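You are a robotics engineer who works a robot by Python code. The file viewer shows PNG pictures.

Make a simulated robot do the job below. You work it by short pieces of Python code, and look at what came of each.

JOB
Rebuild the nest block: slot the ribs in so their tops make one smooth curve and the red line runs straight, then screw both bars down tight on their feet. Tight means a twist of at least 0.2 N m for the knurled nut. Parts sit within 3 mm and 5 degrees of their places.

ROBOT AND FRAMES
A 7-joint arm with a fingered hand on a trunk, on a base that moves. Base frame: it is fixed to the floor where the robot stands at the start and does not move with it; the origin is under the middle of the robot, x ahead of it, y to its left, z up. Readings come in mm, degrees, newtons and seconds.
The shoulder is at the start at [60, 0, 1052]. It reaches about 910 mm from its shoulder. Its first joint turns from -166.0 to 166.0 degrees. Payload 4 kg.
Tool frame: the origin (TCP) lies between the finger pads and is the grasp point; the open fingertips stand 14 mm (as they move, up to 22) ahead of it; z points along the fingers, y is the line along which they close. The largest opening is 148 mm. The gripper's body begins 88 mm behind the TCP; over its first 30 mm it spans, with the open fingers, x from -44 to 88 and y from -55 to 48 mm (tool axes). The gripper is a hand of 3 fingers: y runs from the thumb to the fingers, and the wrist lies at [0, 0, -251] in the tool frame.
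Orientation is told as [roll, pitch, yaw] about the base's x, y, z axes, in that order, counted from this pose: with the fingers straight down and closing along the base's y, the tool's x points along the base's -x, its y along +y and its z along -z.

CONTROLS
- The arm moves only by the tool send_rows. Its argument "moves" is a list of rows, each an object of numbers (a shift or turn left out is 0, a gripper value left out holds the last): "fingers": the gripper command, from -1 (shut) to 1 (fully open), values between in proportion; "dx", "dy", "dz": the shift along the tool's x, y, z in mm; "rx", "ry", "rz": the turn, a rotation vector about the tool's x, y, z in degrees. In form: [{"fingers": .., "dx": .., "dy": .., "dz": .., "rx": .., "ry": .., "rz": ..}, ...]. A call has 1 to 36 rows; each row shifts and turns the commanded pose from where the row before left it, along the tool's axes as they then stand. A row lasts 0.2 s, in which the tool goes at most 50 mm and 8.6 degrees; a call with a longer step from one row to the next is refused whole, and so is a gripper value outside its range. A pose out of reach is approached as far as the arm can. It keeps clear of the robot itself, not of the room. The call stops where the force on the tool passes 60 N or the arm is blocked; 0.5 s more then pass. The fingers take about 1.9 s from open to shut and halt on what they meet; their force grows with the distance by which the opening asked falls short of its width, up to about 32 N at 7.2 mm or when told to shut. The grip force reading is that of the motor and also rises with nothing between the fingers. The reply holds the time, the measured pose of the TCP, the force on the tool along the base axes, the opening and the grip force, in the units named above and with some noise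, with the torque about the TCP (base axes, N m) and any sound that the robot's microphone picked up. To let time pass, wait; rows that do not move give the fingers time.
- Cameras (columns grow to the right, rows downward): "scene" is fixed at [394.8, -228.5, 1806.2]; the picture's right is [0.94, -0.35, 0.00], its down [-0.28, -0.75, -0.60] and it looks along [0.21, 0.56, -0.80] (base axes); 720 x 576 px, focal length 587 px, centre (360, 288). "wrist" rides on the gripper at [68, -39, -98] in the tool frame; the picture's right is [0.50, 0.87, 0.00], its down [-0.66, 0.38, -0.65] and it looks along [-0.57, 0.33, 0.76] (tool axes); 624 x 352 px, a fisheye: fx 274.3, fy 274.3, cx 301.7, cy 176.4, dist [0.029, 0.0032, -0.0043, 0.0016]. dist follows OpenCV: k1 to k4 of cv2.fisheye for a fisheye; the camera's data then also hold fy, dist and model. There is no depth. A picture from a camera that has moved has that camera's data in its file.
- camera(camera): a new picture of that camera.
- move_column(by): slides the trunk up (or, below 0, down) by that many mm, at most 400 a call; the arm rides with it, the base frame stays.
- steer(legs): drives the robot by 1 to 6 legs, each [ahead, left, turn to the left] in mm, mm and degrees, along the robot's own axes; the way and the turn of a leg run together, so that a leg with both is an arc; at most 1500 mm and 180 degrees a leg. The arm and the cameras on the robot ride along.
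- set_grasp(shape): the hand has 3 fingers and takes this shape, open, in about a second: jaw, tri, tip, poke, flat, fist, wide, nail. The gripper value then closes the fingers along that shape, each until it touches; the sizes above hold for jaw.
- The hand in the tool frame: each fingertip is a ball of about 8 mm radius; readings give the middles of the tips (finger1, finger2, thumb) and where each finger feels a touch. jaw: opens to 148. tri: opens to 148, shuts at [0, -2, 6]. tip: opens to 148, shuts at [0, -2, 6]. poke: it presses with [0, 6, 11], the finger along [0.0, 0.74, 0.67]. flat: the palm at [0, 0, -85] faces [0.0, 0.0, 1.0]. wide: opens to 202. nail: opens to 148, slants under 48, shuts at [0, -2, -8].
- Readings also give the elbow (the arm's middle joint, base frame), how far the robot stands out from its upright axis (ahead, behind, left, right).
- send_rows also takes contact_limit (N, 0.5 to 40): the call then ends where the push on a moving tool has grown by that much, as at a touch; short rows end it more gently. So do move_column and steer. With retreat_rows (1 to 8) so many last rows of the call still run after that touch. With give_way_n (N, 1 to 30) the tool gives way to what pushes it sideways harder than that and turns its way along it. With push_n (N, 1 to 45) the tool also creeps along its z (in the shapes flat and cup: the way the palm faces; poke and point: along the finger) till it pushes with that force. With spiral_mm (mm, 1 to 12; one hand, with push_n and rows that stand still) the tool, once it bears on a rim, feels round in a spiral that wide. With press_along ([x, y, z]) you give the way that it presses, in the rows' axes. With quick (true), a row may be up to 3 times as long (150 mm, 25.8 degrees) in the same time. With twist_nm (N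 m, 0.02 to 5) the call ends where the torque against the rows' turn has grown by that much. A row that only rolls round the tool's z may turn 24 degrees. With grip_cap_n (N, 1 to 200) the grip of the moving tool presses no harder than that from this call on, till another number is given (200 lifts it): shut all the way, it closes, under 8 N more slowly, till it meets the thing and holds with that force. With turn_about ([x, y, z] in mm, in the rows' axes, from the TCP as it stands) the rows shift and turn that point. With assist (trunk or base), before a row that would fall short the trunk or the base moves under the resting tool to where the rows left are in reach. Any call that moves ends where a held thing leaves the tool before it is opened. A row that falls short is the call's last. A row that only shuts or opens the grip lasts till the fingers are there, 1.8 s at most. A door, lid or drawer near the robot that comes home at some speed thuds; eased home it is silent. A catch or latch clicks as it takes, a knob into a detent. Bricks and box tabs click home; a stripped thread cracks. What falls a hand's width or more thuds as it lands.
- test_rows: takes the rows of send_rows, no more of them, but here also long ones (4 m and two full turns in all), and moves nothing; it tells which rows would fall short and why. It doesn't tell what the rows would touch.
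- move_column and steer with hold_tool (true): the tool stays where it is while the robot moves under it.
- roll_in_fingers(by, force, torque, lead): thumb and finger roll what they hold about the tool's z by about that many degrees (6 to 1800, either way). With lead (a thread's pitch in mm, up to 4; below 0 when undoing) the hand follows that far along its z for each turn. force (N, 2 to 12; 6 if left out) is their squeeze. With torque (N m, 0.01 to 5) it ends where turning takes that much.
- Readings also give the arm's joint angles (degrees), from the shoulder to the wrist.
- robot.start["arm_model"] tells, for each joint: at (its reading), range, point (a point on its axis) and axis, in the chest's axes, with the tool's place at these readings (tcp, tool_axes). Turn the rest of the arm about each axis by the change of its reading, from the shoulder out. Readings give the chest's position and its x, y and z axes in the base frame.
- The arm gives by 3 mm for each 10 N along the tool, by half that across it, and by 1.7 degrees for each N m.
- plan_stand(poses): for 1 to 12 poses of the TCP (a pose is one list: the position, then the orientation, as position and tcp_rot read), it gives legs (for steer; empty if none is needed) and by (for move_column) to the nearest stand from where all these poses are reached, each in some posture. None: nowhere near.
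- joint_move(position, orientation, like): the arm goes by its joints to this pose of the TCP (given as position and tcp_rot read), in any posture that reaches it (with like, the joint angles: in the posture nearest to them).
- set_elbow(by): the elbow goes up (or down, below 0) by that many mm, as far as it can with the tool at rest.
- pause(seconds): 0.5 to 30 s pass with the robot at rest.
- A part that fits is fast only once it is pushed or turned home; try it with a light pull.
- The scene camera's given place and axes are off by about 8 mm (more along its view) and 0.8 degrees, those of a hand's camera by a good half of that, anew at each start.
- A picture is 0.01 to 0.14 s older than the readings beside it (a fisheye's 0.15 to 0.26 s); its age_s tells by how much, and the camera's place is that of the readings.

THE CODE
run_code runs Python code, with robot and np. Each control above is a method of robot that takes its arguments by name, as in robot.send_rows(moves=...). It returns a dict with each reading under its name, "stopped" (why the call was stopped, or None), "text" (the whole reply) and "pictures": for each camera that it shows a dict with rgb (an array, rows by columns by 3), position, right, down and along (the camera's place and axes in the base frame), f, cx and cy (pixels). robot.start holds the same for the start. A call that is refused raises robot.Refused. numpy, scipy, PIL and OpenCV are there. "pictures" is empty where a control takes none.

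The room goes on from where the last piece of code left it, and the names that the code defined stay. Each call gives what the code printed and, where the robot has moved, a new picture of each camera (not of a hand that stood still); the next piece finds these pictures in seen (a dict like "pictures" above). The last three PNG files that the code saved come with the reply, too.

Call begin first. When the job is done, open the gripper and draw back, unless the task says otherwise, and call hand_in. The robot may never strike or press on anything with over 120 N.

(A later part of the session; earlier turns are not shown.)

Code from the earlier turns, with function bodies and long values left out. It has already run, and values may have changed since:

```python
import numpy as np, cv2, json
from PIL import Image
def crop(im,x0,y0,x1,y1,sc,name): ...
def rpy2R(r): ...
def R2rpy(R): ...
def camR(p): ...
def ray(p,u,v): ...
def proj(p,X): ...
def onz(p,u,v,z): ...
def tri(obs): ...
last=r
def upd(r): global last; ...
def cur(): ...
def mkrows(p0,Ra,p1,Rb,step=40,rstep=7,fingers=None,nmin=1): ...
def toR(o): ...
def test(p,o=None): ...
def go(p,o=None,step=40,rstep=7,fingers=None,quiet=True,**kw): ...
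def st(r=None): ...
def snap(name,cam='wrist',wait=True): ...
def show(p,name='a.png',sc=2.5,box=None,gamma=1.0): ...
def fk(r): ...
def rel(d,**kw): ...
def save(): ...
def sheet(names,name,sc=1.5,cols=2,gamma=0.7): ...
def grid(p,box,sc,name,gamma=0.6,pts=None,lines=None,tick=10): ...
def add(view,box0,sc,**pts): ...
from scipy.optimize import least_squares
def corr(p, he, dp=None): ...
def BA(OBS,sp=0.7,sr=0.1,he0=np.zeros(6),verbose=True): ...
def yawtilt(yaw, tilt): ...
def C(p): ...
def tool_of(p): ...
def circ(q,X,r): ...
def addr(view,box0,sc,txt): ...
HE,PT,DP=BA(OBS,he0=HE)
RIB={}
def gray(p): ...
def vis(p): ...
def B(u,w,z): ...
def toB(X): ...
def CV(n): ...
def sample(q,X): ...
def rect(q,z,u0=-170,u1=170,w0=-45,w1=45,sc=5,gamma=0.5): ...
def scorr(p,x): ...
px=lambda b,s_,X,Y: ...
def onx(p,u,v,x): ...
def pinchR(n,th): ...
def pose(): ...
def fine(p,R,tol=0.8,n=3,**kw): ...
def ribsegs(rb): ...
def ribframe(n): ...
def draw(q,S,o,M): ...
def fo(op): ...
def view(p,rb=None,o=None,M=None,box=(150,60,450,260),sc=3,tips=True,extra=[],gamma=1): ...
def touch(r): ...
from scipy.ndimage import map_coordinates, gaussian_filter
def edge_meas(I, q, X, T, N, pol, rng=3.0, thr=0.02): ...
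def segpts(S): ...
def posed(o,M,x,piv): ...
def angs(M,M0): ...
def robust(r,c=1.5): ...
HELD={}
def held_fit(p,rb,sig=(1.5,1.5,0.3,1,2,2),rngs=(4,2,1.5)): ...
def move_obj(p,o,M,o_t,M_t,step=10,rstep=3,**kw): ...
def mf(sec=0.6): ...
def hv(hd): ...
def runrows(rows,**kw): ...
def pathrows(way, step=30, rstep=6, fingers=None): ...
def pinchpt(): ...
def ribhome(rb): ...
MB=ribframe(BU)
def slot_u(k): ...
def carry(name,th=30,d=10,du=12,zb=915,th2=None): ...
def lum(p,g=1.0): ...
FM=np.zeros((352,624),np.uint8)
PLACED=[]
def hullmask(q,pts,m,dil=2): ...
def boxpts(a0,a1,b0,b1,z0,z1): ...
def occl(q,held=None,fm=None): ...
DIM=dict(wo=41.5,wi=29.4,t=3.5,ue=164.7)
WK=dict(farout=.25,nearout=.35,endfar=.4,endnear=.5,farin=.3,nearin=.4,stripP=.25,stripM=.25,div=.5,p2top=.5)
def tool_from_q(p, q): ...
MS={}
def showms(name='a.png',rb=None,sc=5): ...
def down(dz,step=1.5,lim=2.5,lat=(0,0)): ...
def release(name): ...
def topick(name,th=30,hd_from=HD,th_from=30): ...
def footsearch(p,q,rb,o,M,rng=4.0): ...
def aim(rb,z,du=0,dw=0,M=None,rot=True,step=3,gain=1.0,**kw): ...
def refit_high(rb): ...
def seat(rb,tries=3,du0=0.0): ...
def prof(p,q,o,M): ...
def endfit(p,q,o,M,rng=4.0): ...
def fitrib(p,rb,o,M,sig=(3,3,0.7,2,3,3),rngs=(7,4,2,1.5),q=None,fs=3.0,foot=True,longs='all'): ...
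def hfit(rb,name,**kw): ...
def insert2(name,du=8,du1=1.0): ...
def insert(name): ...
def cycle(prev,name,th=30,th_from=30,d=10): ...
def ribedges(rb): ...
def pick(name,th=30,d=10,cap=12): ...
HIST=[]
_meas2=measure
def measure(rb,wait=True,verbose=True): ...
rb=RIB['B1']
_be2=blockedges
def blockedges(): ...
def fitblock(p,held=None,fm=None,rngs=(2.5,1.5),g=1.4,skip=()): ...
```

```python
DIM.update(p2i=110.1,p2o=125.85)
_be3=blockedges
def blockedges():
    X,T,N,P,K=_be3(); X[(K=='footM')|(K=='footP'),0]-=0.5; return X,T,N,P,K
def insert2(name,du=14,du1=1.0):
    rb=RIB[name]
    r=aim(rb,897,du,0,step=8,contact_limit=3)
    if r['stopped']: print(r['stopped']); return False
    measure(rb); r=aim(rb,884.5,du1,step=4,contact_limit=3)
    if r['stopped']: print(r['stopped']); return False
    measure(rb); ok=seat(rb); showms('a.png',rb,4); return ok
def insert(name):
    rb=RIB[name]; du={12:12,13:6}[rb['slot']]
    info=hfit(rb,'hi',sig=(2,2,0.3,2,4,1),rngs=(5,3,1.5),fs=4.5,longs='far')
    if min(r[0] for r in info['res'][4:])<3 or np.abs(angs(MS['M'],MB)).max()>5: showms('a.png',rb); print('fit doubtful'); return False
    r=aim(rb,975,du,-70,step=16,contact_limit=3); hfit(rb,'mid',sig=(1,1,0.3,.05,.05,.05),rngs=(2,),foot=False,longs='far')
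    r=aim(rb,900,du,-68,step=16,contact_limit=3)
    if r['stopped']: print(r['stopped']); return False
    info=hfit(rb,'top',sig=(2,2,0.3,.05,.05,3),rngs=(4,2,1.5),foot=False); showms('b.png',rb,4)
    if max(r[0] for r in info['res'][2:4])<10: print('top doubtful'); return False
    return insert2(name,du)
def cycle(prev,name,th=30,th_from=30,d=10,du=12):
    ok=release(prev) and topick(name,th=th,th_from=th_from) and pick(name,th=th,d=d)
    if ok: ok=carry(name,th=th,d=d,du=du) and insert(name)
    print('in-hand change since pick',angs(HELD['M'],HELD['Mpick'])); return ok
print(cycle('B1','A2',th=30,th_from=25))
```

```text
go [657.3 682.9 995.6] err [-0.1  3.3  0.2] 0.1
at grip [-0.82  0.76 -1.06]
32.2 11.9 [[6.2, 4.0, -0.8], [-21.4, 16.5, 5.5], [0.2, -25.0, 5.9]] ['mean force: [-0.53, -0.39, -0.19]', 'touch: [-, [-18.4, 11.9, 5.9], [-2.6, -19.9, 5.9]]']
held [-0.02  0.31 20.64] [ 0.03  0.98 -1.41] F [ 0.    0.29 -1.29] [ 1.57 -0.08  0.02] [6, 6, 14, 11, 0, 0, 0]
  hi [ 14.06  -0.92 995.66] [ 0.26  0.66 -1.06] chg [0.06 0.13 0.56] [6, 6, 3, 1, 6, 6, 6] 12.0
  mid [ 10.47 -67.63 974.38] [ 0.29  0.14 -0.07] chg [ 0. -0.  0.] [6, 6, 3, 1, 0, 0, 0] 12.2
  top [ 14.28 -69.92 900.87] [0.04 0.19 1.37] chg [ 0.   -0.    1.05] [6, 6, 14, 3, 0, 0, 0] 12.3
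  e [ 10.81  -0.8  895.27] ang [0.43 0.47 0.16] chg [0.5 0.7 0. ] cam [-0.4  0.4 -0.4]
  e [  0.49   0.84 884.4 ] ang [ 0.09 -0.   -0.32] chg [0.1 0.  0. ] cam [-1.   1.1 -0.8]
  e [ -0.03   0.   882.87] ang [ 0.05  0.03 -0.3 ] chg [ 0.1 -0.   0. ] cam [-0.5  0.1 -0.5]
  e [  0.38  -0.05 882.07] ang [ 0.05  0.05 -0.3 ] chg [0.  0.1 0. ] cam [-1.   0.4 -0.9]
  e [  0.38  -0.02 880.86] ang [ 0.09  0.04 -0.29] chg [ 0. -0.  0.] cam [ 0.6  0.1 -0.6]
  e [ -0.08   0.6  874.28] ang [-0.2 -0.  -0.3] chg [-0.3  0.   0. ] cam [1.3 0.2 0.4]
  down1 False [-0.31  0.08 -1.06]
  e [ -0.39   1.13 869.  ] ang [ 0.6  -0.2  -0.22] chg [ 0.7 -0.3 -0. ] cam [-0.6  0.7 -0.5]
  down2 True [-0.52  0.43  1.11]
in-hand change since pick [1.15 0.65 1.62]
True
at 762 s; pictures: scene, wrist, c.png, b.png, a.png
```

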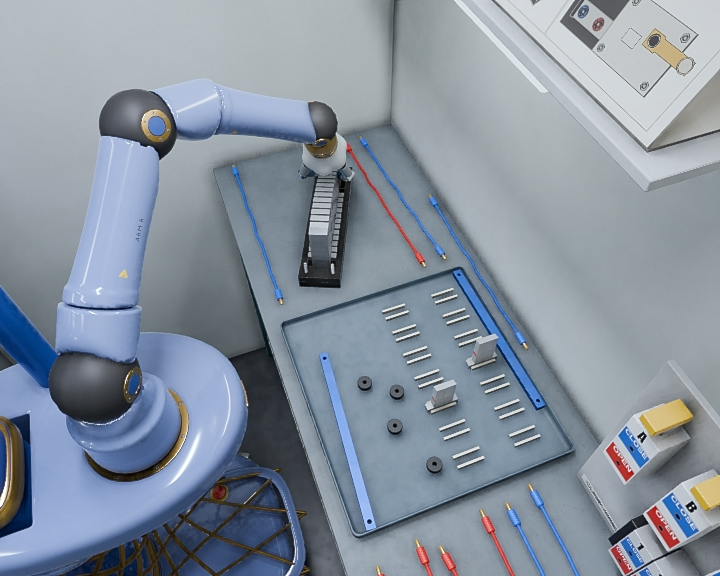

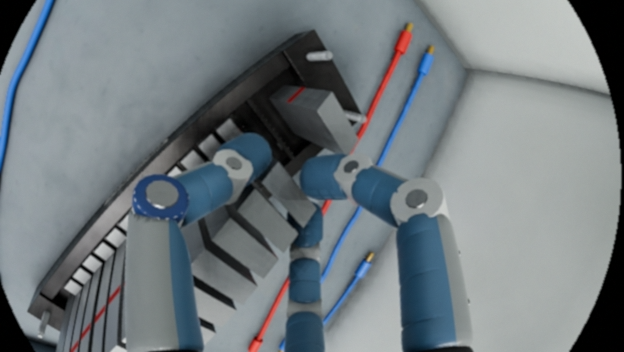

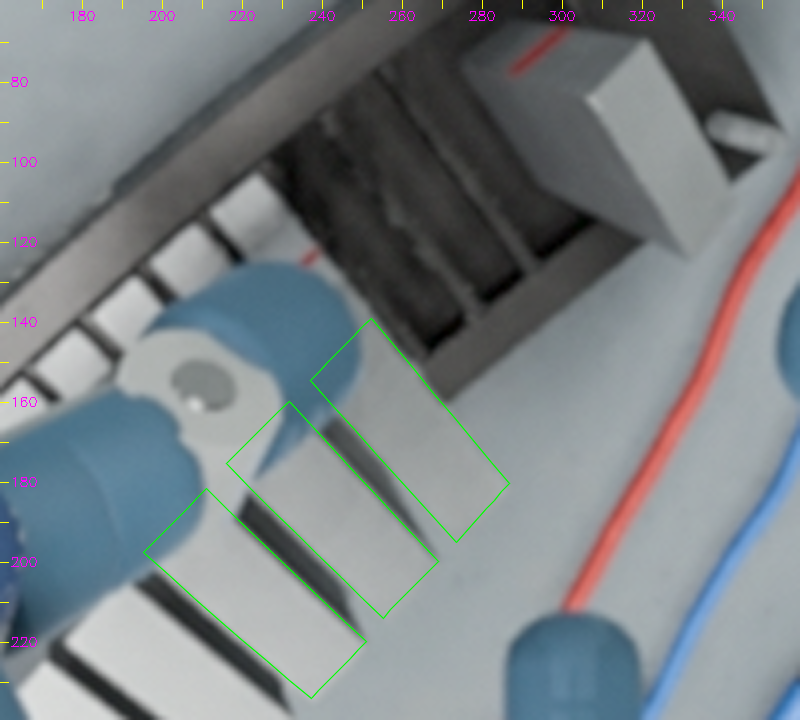

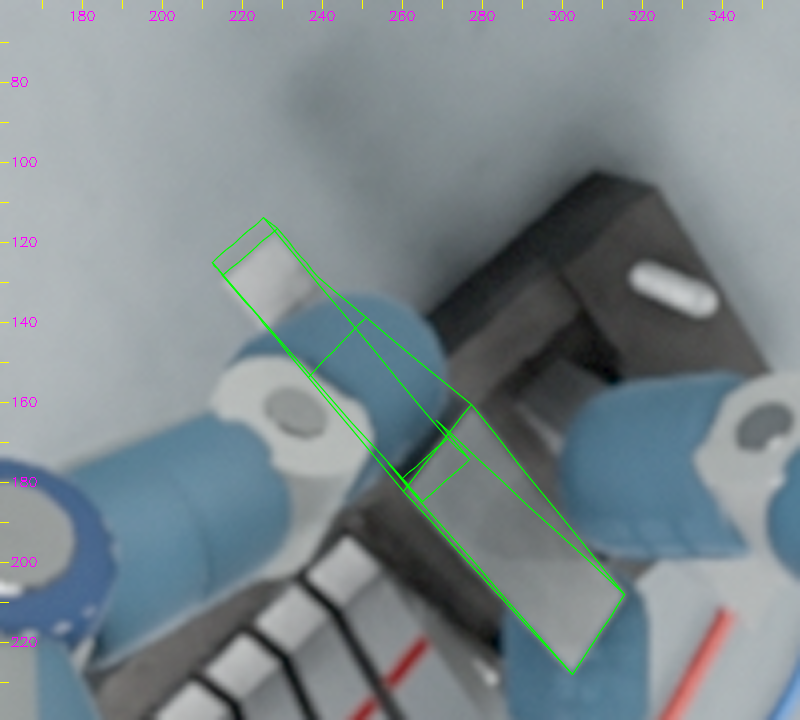

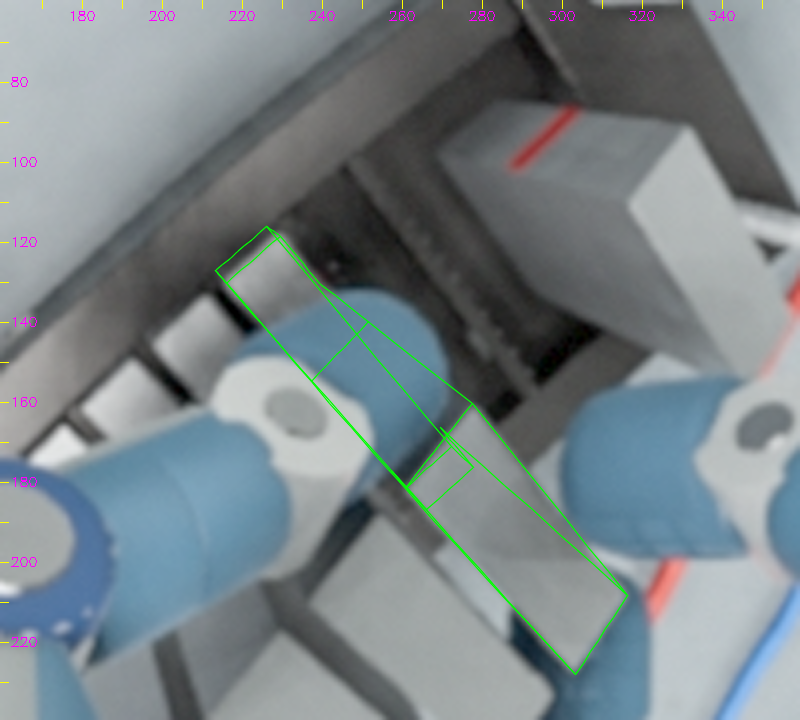

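```python
_em=edge_meas
MASKBLUE=[None]
def edge_meas(I,q,X,T,N,pol,rng=3.0,thr=0.02):
    m,n,ok,b=_em(I,q,X,T,N,pol,rng,thr)
    if len(X)==58:   # rib points: drop foot points that lie behind the thumb
        im=q['rgb'].astype(int); bl=cv2.dilate(((im[...,2]-im[...,0])>35).astype(np.uint8),np.ones((5,5),np.uint8))
        uv=np.clip(np.round(m).astype(int),0,[623,351]); hid=bl[uv[:,1],uv[:,0]]>0; hid[:46]=False; ok=ok&~hid
    return m,n,ok,b
print(len(ribedges(rb)[0]))
def footsearch(p,q,rb,o,M,rng=4.0):
    I=lum(p,1.0); piv=np.array([0,0,rb['h']-10]); L=rb['h']-22; bmax=-15.5 if rb['h']>84 else -23.5
    A_,B_=np.meshgrid(np.arange(-8-rng,8+rng+.01,.25),np.arange(-31.5-rng,bmax+rng+.01,.25))
    X=o+np.stack([A_,B_,np.full(A_.shape,12.)],-1).reshape(-1,3)@M.T; uv=proj(q,X)
    J=map_coordinates(I,[uv[:,1],uv[:,0]],order=1).reshape(A_.shape).astype(np.float32)
    a_,b_=np.meshgrid(np.arange(-8,8.01,.25),np.arange(-31.5,bmax+.01,.25))
    ins=(np.abs(a_)<6)&(b_>-29)&(b_<-18); T=np.where(ins,1/ins.sum(),-1/(~ins).sum()).astype(np.float32)
    sc=cv2.matchTemplate(J,T,cv2.TM_CCORR); i,j=np.unravel_index(np.argmax(sc),sc.shape)
    da,db=j*.25-rng,i*.25-rng
    return posed(o,M,np.array([0,0,0,np.degrees(db/L),-np.degrees(da/L),0]),piv)+(da,db)
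print(cycle('A2','B4',th=24,th_from=30,d=9,du=6))
```

```text
58
at grip [ 0.46  0.09 -0.95]
34.0 11.8 [[5.9, 2.7, -1.0], [-21.0, 14.8, 6.3], [-0.4, -26.3, 6.5]] ['mean force: [0.02, 0.31, -0.1]', 'touch: [-, [-18.2, 10.1, 5.8], [-1.9, -22.3, 7.0]]']
held [-0.89  1.34 21.88] [-0.03  1.05 -0.51] F [-0.13  0.06 -0.63] [ 1.2  -0.09 -0.06] [6, 6, 14, 14, 0, 0, 0]
  hi [  5.92  -5.5  996.5 ] [-0.42  2.28 -1.14] chg [ 0.03  1.14 -0.07] [6, 6, 3, 0, 6, 6, 6] 12.2
  mid [  3.83 -69.41 972.88] [0.01 0.5  0.33] chg [-0.  0. -0.] [6, 6, 3, 0, 0, 0, 0] 11.9
  top [  8.44 -68.12 900.81] [ 0.36 -0.38  1.14] chg [-0.    0.    1.31] [6, 6, 14, 2, 0, 0, 0] 12.4
  e [  5.27   2.55 895.56] ang [ 1.26  0.64 -0.09] chg [ 1.2  0.8 -0. ] cam [ 0.2  0.1 -0.2]
  e [  0.03   0.3  884.91] ang [-0.13  0.32 -0.05] chg [-0.1  0.  -0. ] cam [0.  0.3 0.3]
  e [  0.01   0.41 882.84] ang [-0.16  0.3  -0.05] chg [ 0.1  0.  -0. ] cam [-0.1 -0.2 -0.6]
  e [  0.2   -0.67 882.41] ang [-0.13  0.34 -0.08] chg [ 0.  0. -0.] cam [-0.7  0.1 -0.6]
  e [ -0.12  -1.29 880.86] ang [-0.47  0.29 -0.08] chg [-0.4 -0.1  0. ] cam [ 1.   0.1 -0.1]
  e [ -0.15   0.09 878.15] ang [-0.54  0.33 -0.04] chg [-0.   0.1 -0. ] cam [0.6 0.2 1.1]
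  e [ -0.01   0.25 874.67] ang [-0.44  0.53 -0.03] chg [ 0.1  0.2 -0. ] cam [-0.  -0.5 -0.2]
  down1 False [ 0.61  0.08 -0.92]
  e [ -0.37   0.15 870.76] ang [-0.43  0.88 -0.05] chg [ 0.   0.4 -0. ] cam [-0.5 -0.2  0.5]
  down2 True [-0.17 -0.16 -0.74]
  e [ -0.5    0.18 870.35] ang [-0.34  1.21 -0.01] chg [ 0.1  0.3 -0. ] cam [-0.5 -0.3  0.4]
  down2 True [-0.96  0.23  0.41]
  e [ -0.62   0.23 869.95] ang [-0.3   0.39 -0.03] chg [-0.1 -0.9 -0. ] cam [-0.3 -0.   0.1]
  down2 True [-0.84  0.45  1.44]
in-hand change since pick [0.97 2.04 1.22]
True
at 815 s; pictures: scene, wrist, c.png, b.png, a.png
```

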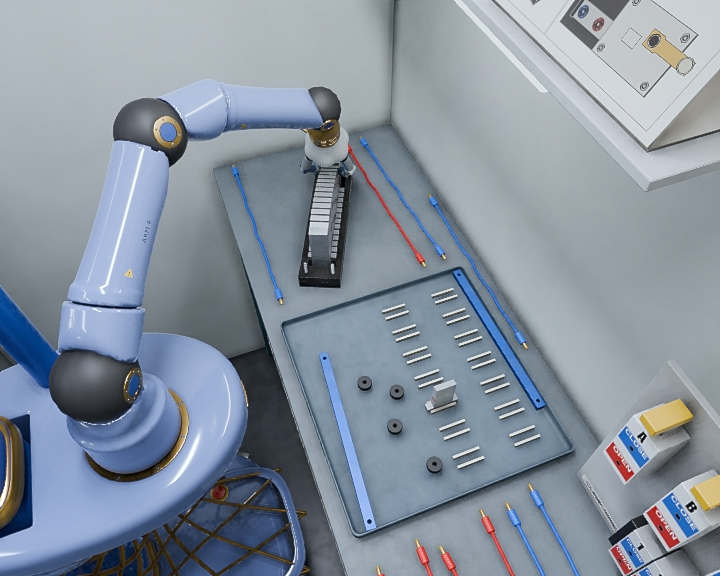

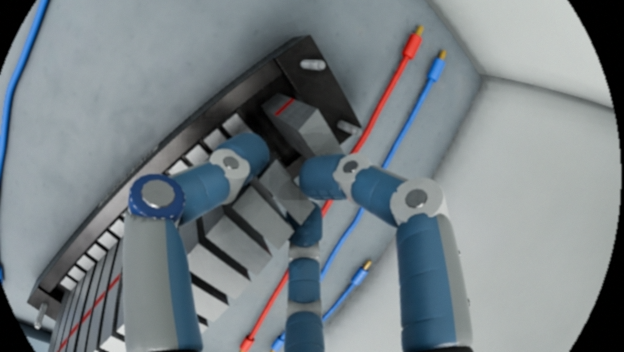

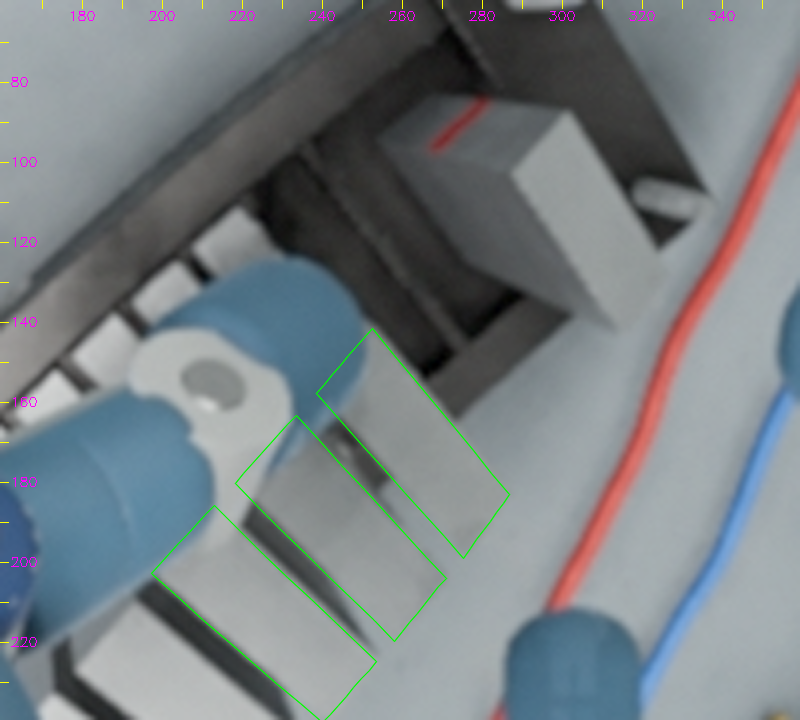

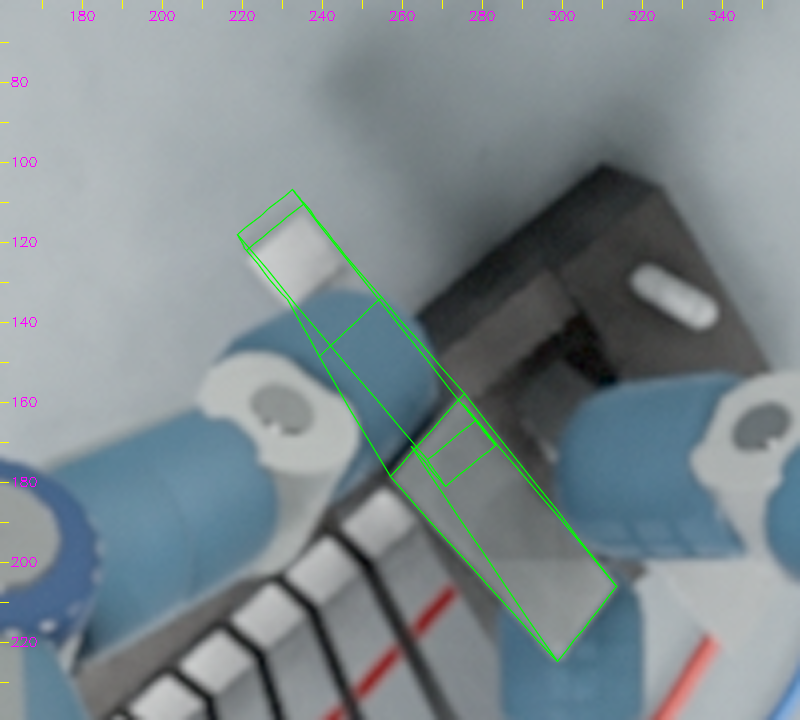

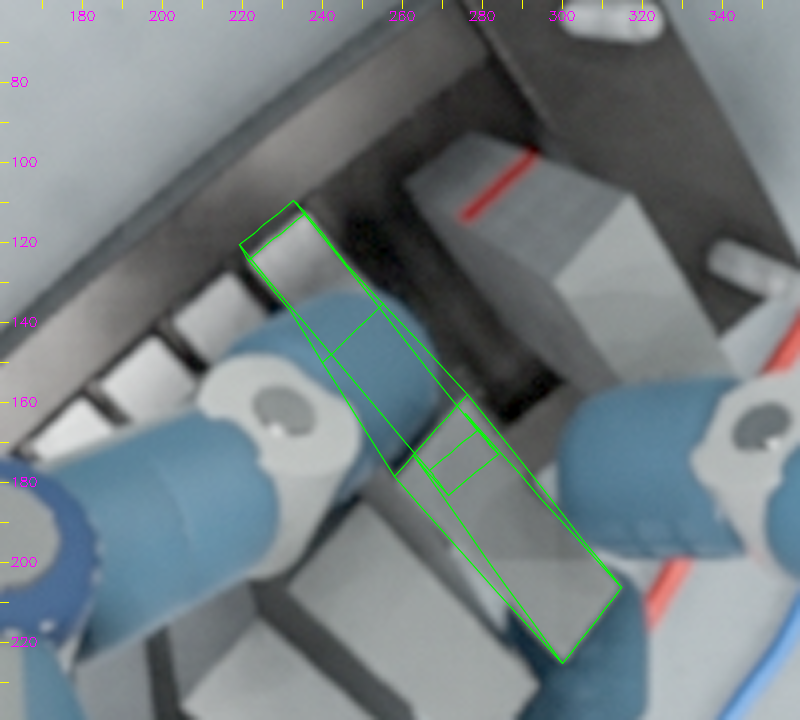

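```python
rb=RIB['A5']
ok=release('B4') and topick('A5',th=26,th_from=24) and pick('A5',th=26,d=8) and carry('A5',th=26,d=8,du=30); print(ok)
if ok:
    info=hfit(rb,'hi',sig=(2,2,0.3,2,4,1),rngs=(5,3,1.5),fs=4.5,longs='far'); c1=showms(None,rb,4)
    r=aim(rb,975,40,-66,step=16,contact_limit=3); hfit(rb,'mid',sig=(1,1,0.3,.05,.05,.05),rngs=(2,),foot=False,longs='far')
    r=aim(rb,915,40,-70,step=16,contact_limit=3); print(r['stopped'])
    info=hfit(rb,'top',sig=(2,2,0.3,.05,.05,3),rngs=(4,2,1.5),foot=False); c2=showms(None,rb,4)
    Image.fromarray(np.hstack([c1,c2])).save('a.png'); print(angs(HELD['M'],HELD['Mpick']))
```

```text
at grip [ 1.1  -1.44  1.3 ]
35.2 12.4 [[7.9, 4.7, 0.4], [-21.8, 15.2, 5.1], [-0.4, -26.9, 4.4]] ['mean force: [-0.64, -0.02, -0.04]', 'touch: [-, [-18.0, 11.4, 4.8], [-2.0, -20.8, 4.6]]']
held [ 0.41 -1.43 20.78] [-0.01  1.02 -0.42] F [ 0.   -0.14 -0.61] [-0.32  2.05  0.14] [6, 6, 14, 7, 0, 0, 0]
True
  hi [ 32.55  -1.59 998.33] [-1.64  1.9  -0.26] chg [-1.02  0.96  0.2 ] [6, 6, 3, 0, 6, 5, 6] 12.0
  mid [ 37.94 -66.6  971.32] [0.03 0.11 0.07] chg [-0.  0. -0.] [6, 6, 3, 0, 0, 0, 0] 11.9
None
  top [ 41.13 -67.83 916.79] [0.06 0.24 0.13] chg [-0.    0.    0.14] [6, 6, 14, 2, 0, 0, 0] 11.7
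[-1.02  0.96  0.35]
at 851 s; pictures: scene, wrist, c.png, b.png, a.png
```

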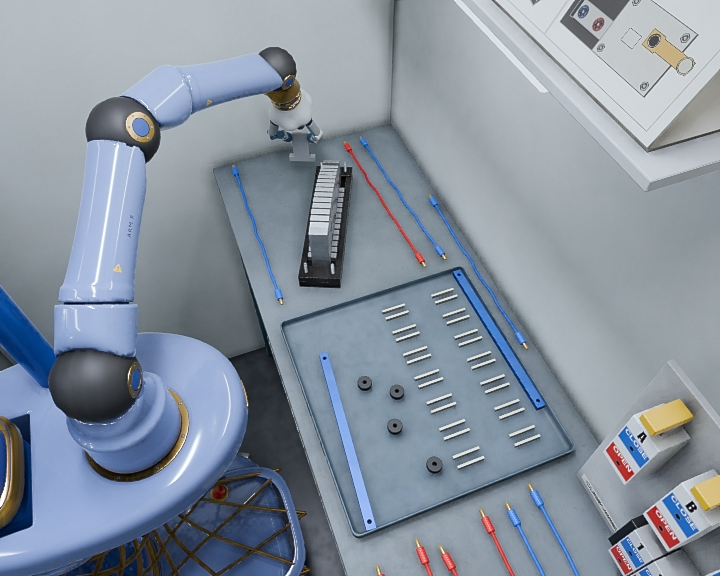

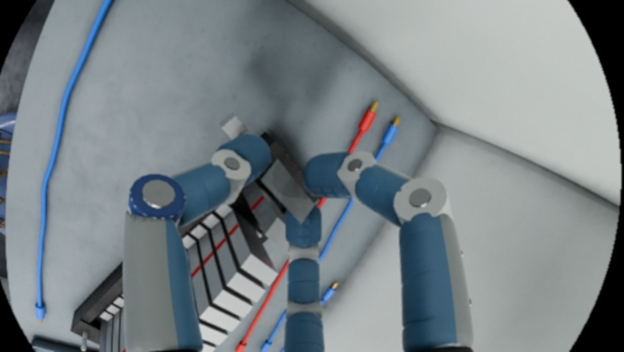

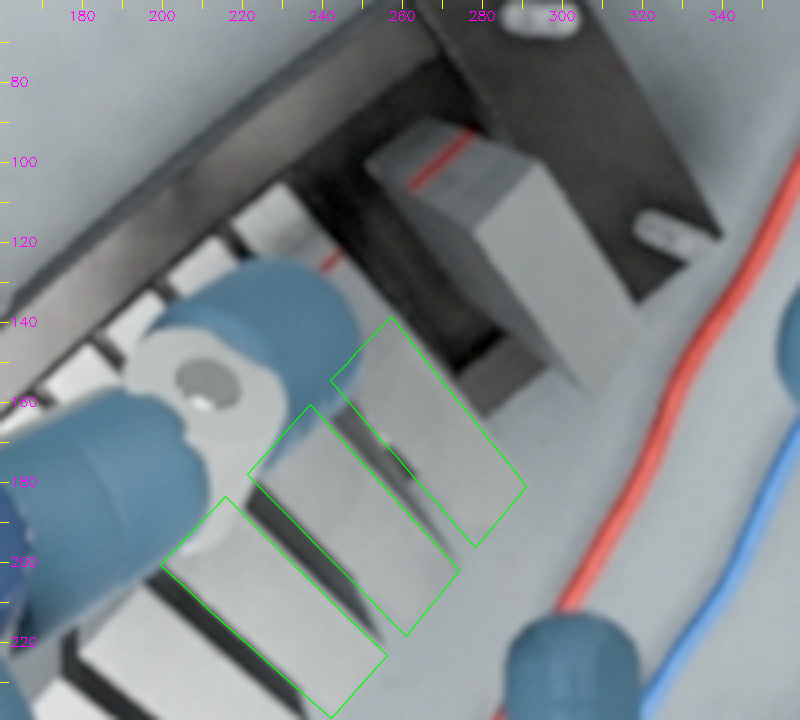

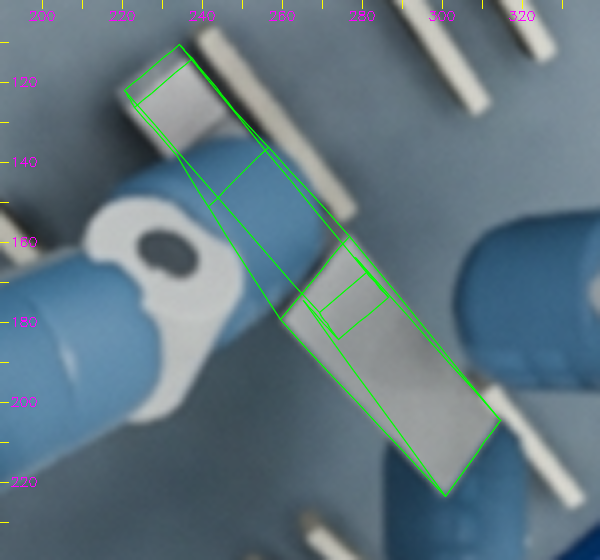

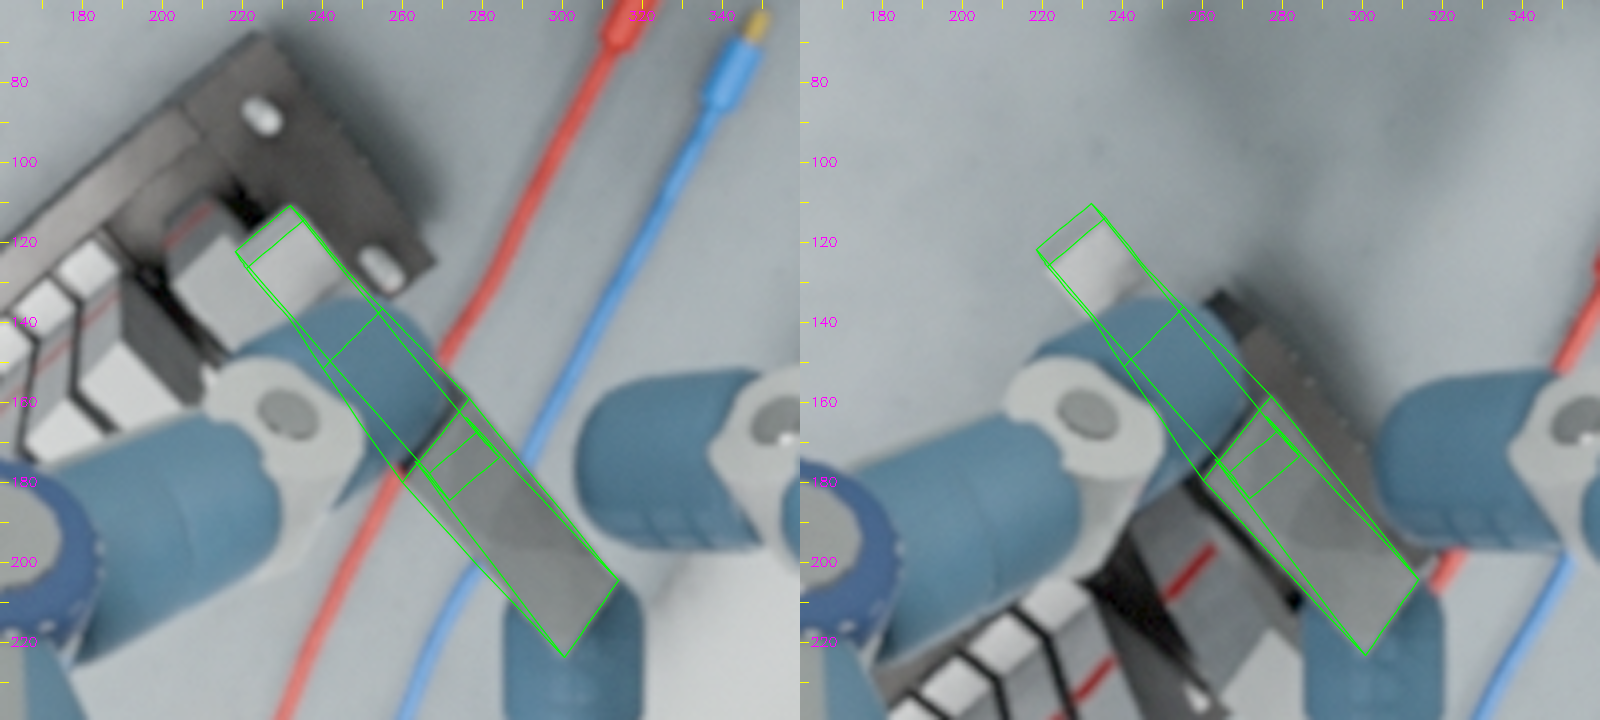

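```python
def track(rb):
    p=snap('ms'); t,Rt=tool_of(p)
    q,bi=fitblock(p,(rb,t+Rt@HELD['o'],Rt@HELD['M'])); t,Rt=tool_from_q(p,q); o2,M2=t+Rt@HELD['o'],Rt@HELD['M']
    e=toB(o2)-[slot_u(rb['slot']),0,0]; a=angs(M2,MB); MS.update(p=p,q=q,t=t,Rt=Rt,o=o2,M=M2,e=e,a=a,bi=bi)
    print('  track',e,a,'cam',np.round(bi['d'],1)); return e,a
r=aim(rb,960,20,-66,step=12,rot=False,contact_limit=3); track(rb)
r=aim(rb,958,30,0,step=12,rot=False,contact_limit=3); print(r['stopped']); track(rb)
r=aim(rb,956,0,0,step=8,contact_limit=3); print(r['stopped']); track(rb)
c1=showms(None,rb,4)
r=aim(rb,949,-1.5,0,step=4,rot=False,contact_limit=2.5); print(r['stopped']); track(rb)
c2=showms(None,rb,4); c3=grid(MS['p'],(200,100,280,160),10,'b.png',gamma=0.8,lines=draw(MS['q'],ribsegs(rb)[8:],MS['o'],MS['M']))
Image.fromarray(np.hstack([c1,c2])).save('a.png'); print(endfit(MS['p'],MS['q'],MS['o'],MS['M']))
```

```text
track [ 18.98 -67.28 955.71] [0.05 0.12 0.18] cam [0.6 0.2 0. ]
None
  track [ 29.45   0.04 956.97] [-0.03  0.12  0.04] cam [-0.3  0.4 -0.1]
None
  track [  0.94   0.7  957.87] [ 0.07  0.21 -0.04] cam [-0.9  0.3 -0.5]
None
  track [ -1.56   0.03 948.54] [-0.01  0.05  0.01] cam [ 0.6  0.7 -0.2]
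(np.float64(0.005630275039082066), np.float64(-29.050000000000225), 0.9, array([ 0.01,  0.32,  0.21, -0.  ]), np.float64(14.85000000000062))
at 861 s; pictures: scene, wrist, b.png, a.png
```

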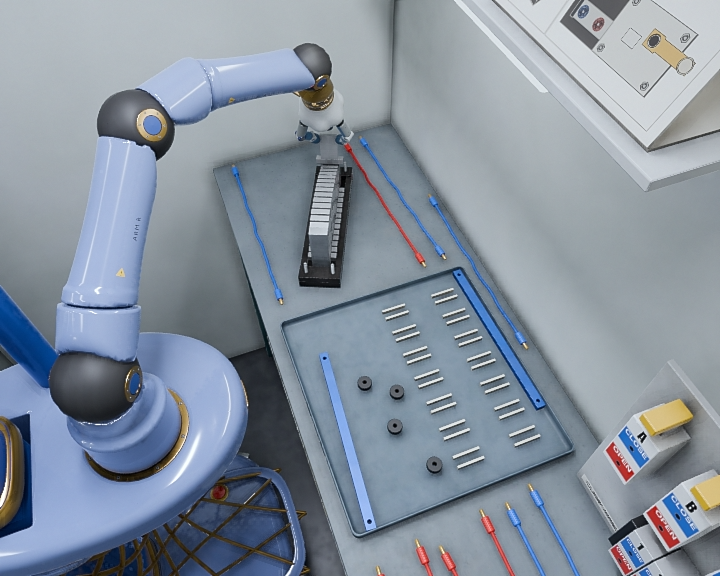

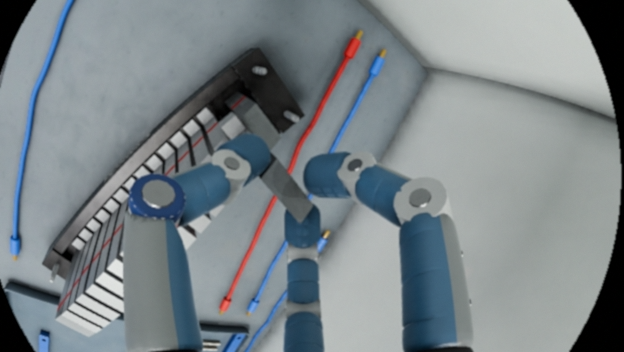

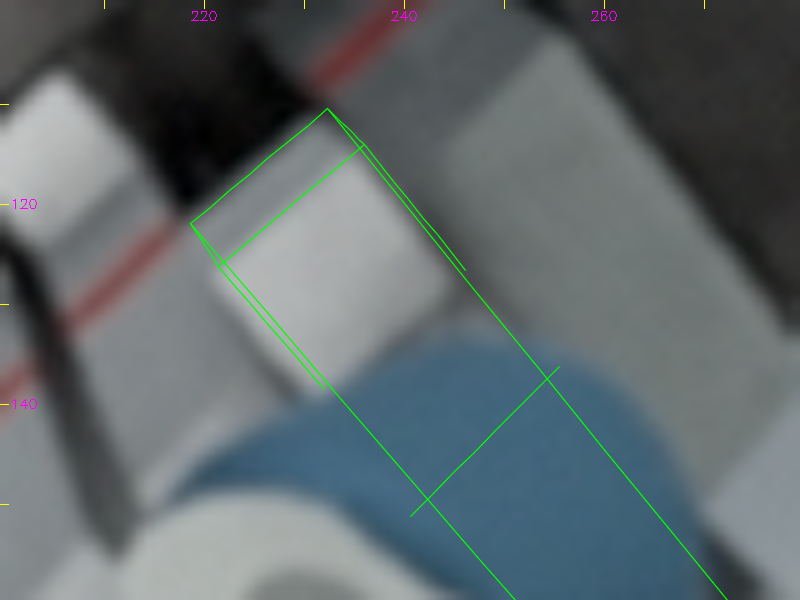

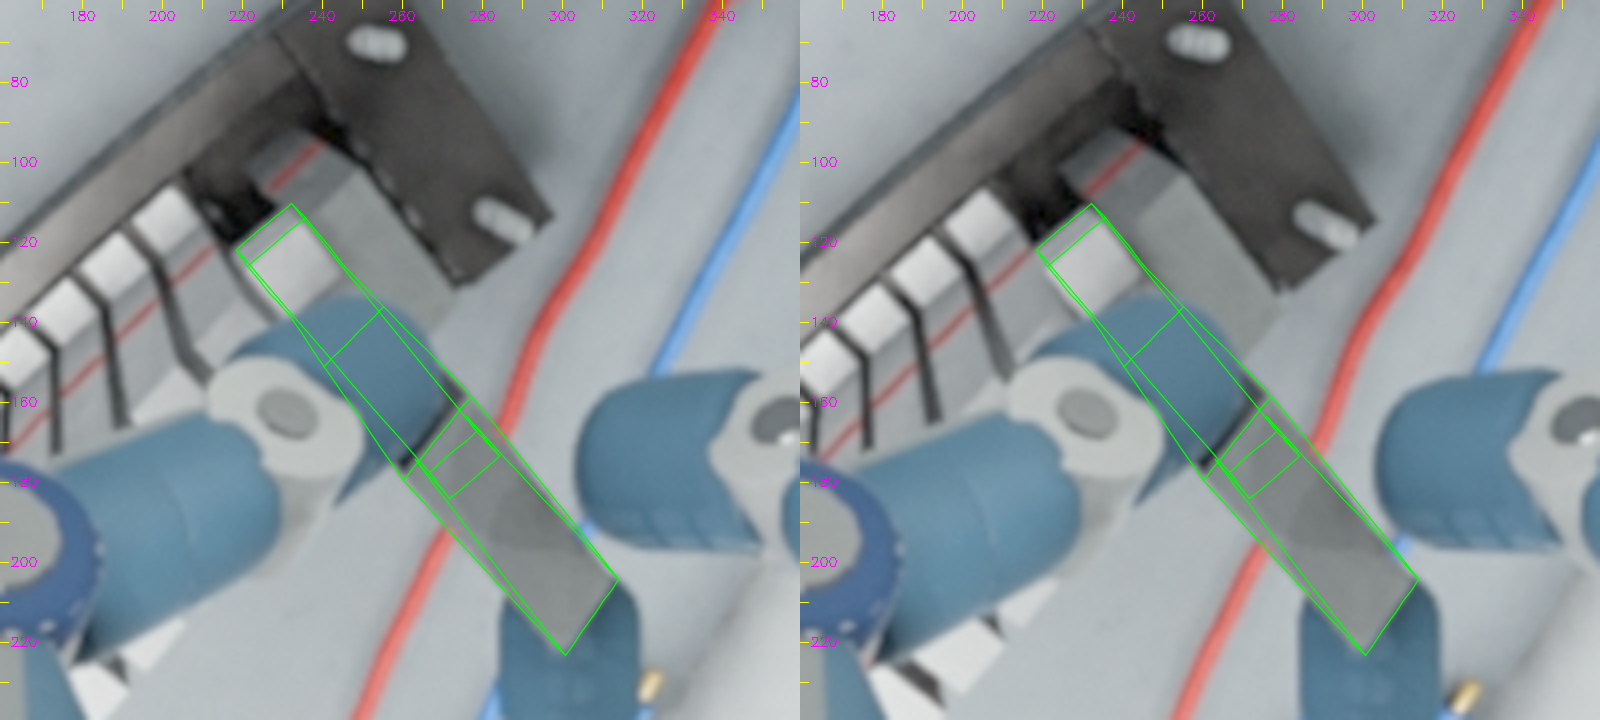

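```python
measure(rb); print(MS['ri']['res']); ok=True
for z in [942,935,924,912,900,890]:
    r=aim(rb,z,-1.7,0,step=3,rot=False,gain=0.7,contact_limit=2.5); track(rb)
    if r['stopped']: print(r['stopped'],mf()); ok=False; break
if ok:
    measure(rb); print(MS['ri']['res'],MS['bi']['res'])
    r=aim(rb,884,-0.4,0,step=3,gain=0.8,contact_limit=2.5); print(r['stopped']); measure(rb)
showms('a.png',rb,5)
```

```text
e [ -2.59   0.07 948.61] ang [0.23 0.56 0.01] chg [0.2 0.5 0. ] cam [ 0.6  0.7 -0.2]
[(6, -0.0), (6, 0.01), (3, -0.03), (0, None), (6, 0.0), (6, -0.02), (6, 0.01)]
  track [ -2.13  -0.61 942.29] [ 0.32  0.6  -0.07] cam [-0.4  0.2 -0. ]
  track [ -1.32  -1.19 934.98] [ 0.19  0.58 -0.03] cam [-0.1 -0.3 -0.3]
  track [ -1.89   0.76 923.08] [ 0.24  0.74 -0.01] cam [-0.4  0.1  0.3]
  track [ -1.93   0.58 913.04] [ 0.3   0.66 -0.01] cam [ 0.4 -0.  -0.6]
  track [ -1.97   0.14 900.18] [0.31 0.62 0.01] cam [-0.9  0.7 -0.5]
  track [ -2.36  -0.11 889.76] [ 0.25  0.59 -0.  ] cam [-0.6  0.9 -0.5]
  e [ -2.36   0.32 889.75] ang [0.41 0.88 0.03] chg [ 0.2  0.3 -0. ] cam [-0.5  0.9 -0.5]
[(6, -0.04), (6, -0.01), (3, 0.01), (0, None), (6, 0.0), (5, 0.02), (6, 0.03)] {'end1': (12, -0.02), 'footM': (9, -0.21), 'footP': (6, 0.33), 'nearin': (3, -0.16), 'nearout': (19, -0.12), 'p2out': (6, -0.2)}
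None
  e [ -0.85  -0.27 884.15] ang [-0.02  0.96  0.03] chg [ 0.1  1.  -0. ] cam [ 0.7 -1.1 -0.3]
at 873 s; pictures: scene, wrist, a.png
```

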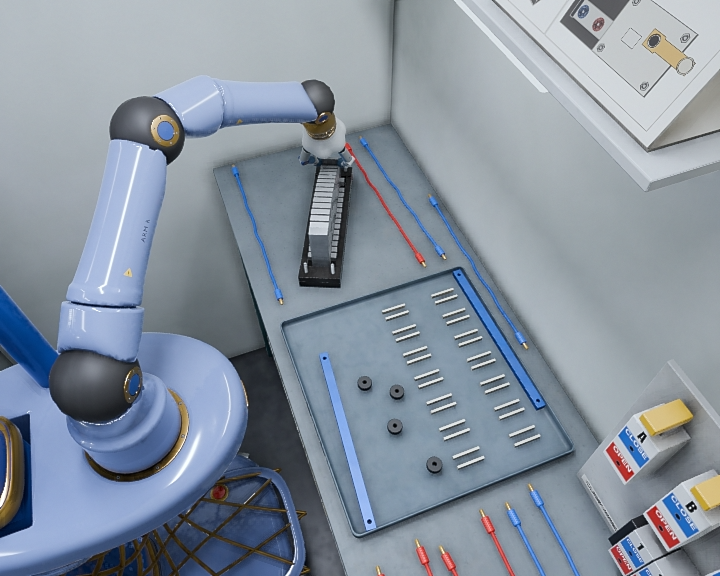

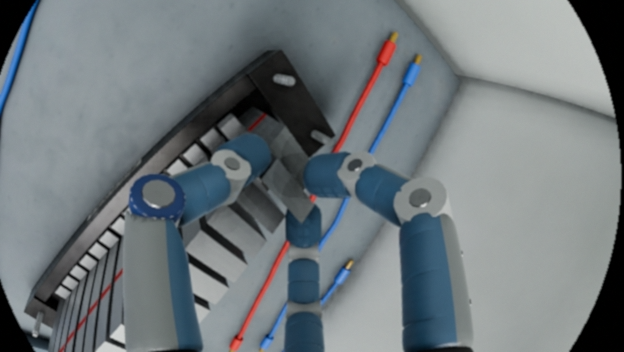

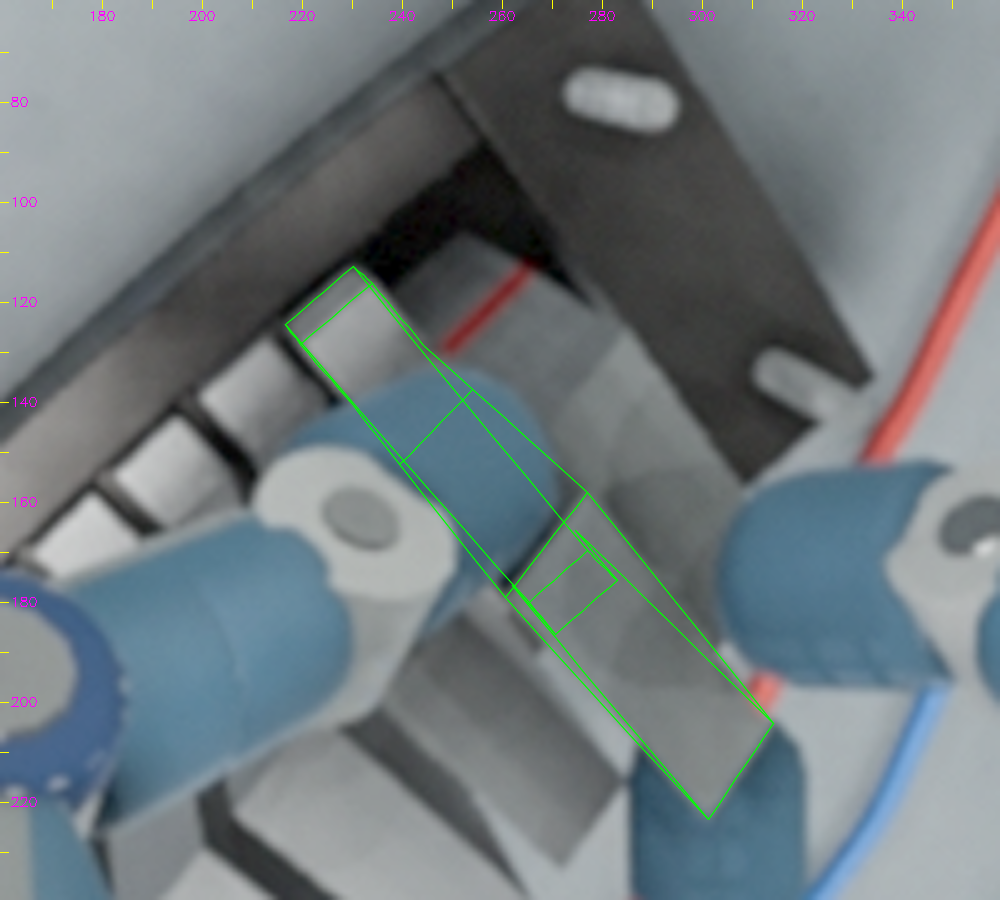

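```python
r=aim(rb,880.5,-0.3,0,step=2,rot=False,gain=0.7,contact_limit=2.5); print(r['stopped']); e,a=measure(rb)
if abs(e[1])>0.55:
    r=aim(rb,879.5,-0.3,0,step=2,rot=False,gain=0.7,contact_limit=2.5); print(r['stopped']); e,a=measure(rb)
r=down(e[2]-874.5); F=mf(); e,a=measure(rb,wait=False); print(r['stopped'],F)
if e[2]<876.2:
    r=down(e[2]-867.5,lim=3); F=mf(); e,a=measure(rb,wait=False); print(r['stopped'],F,touch(last))
showms('a.png',rb,5)
```

```text
None
  e [ -0.19  -0.44 880.02] ang [-0.09  0.28 -0.06] chg [ 0.  -0.6  0. ] cam [ 0.9 -0.4 -0.1]
  e [ -0.33   0.51 875.01] ang [1.   0.41 0.  ] chg [ 1.   0.1 -0. ] cam [-0.4 -0.1 -0.6]
None [-0.42 -1.4  -0.55]
  e [  0.12   0.46 868.81] ang [ 0.41  0.1  -0.03] chg [-0.5 -0.3  0. ] cam [-0.9 -1.1 -0.7]
stopped in row 6: the force on the tool changed by as much as was asked; the commanded pose now lies on the row's line, as far along as the tool got [-0.59 -1.64  0.85] ['mean force: [-0.59, -1.64, 0.85]', 'touch: [-, [-20.4, 8.8, 6.1], [-2.9, -21.9, 5.4]]']
at 879 s; pictures: scene, wrist, a.png
```

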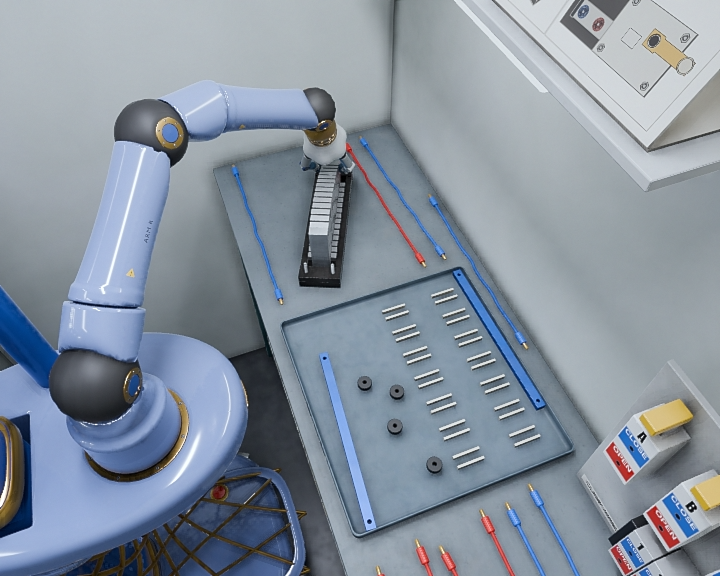

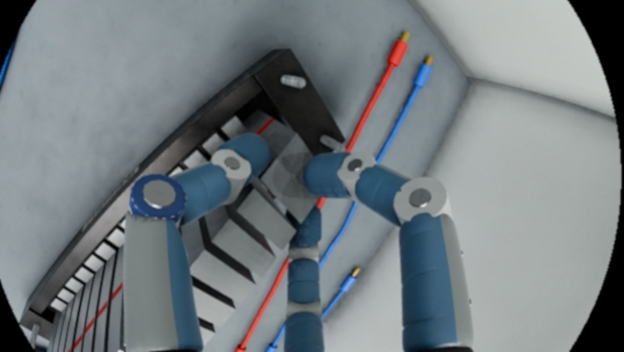

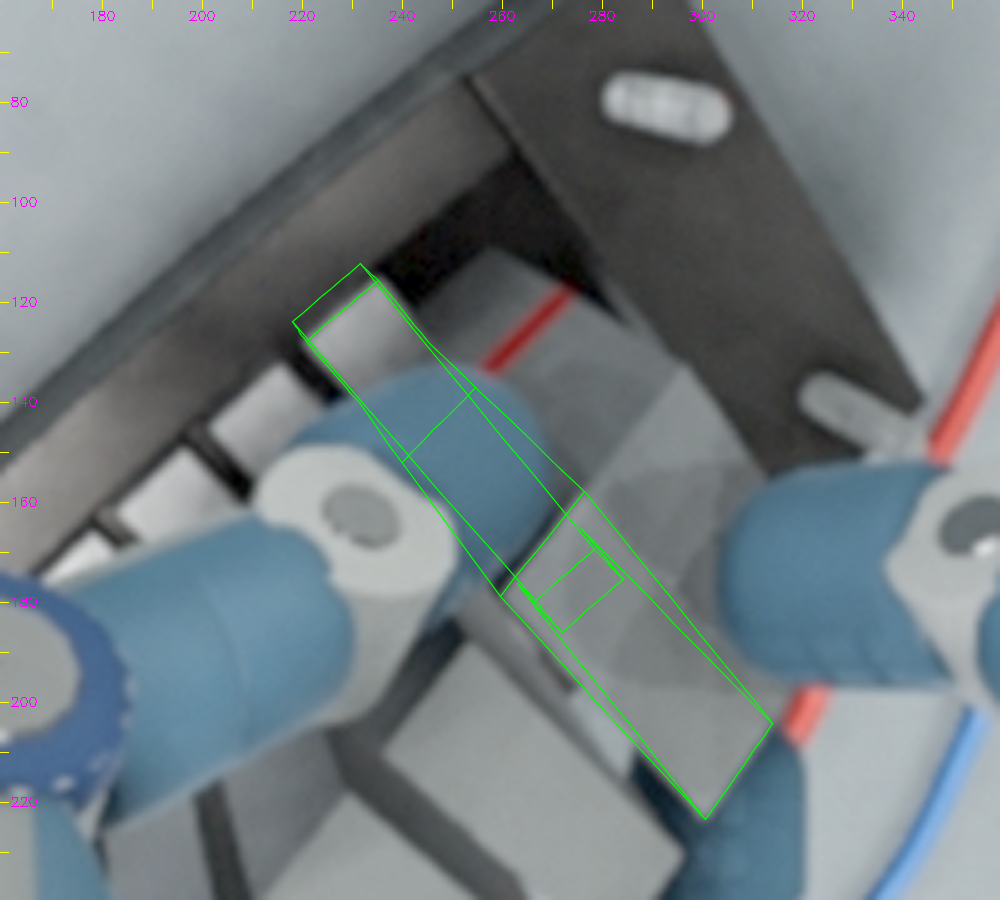

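```python
print(release('A5'))
go(cur()[0]+[0,0,70],step=20)
o=yawtilt(-54.5,28); P=B(0,-120,1010)
go(B(30,-100,1080),o); upd(robot.send_rows(moves=[{'fingers':1}])); go(P,o)
p=snap('side1'); 
def siderect(q,w=-18,sc=5):
    U,Zz=np.meshgrid(np.arange(-170,170,1/sc),np.arange(990,845,-1/sc)); return sample(q,B(U,np.full(U.shape,float(w)),Zz))
Image.fromarray(siderect(C(p))).save('a.png'); save()
```

```text
True
at 890 s; pictures: scene, wrist, c.png, a.png
```

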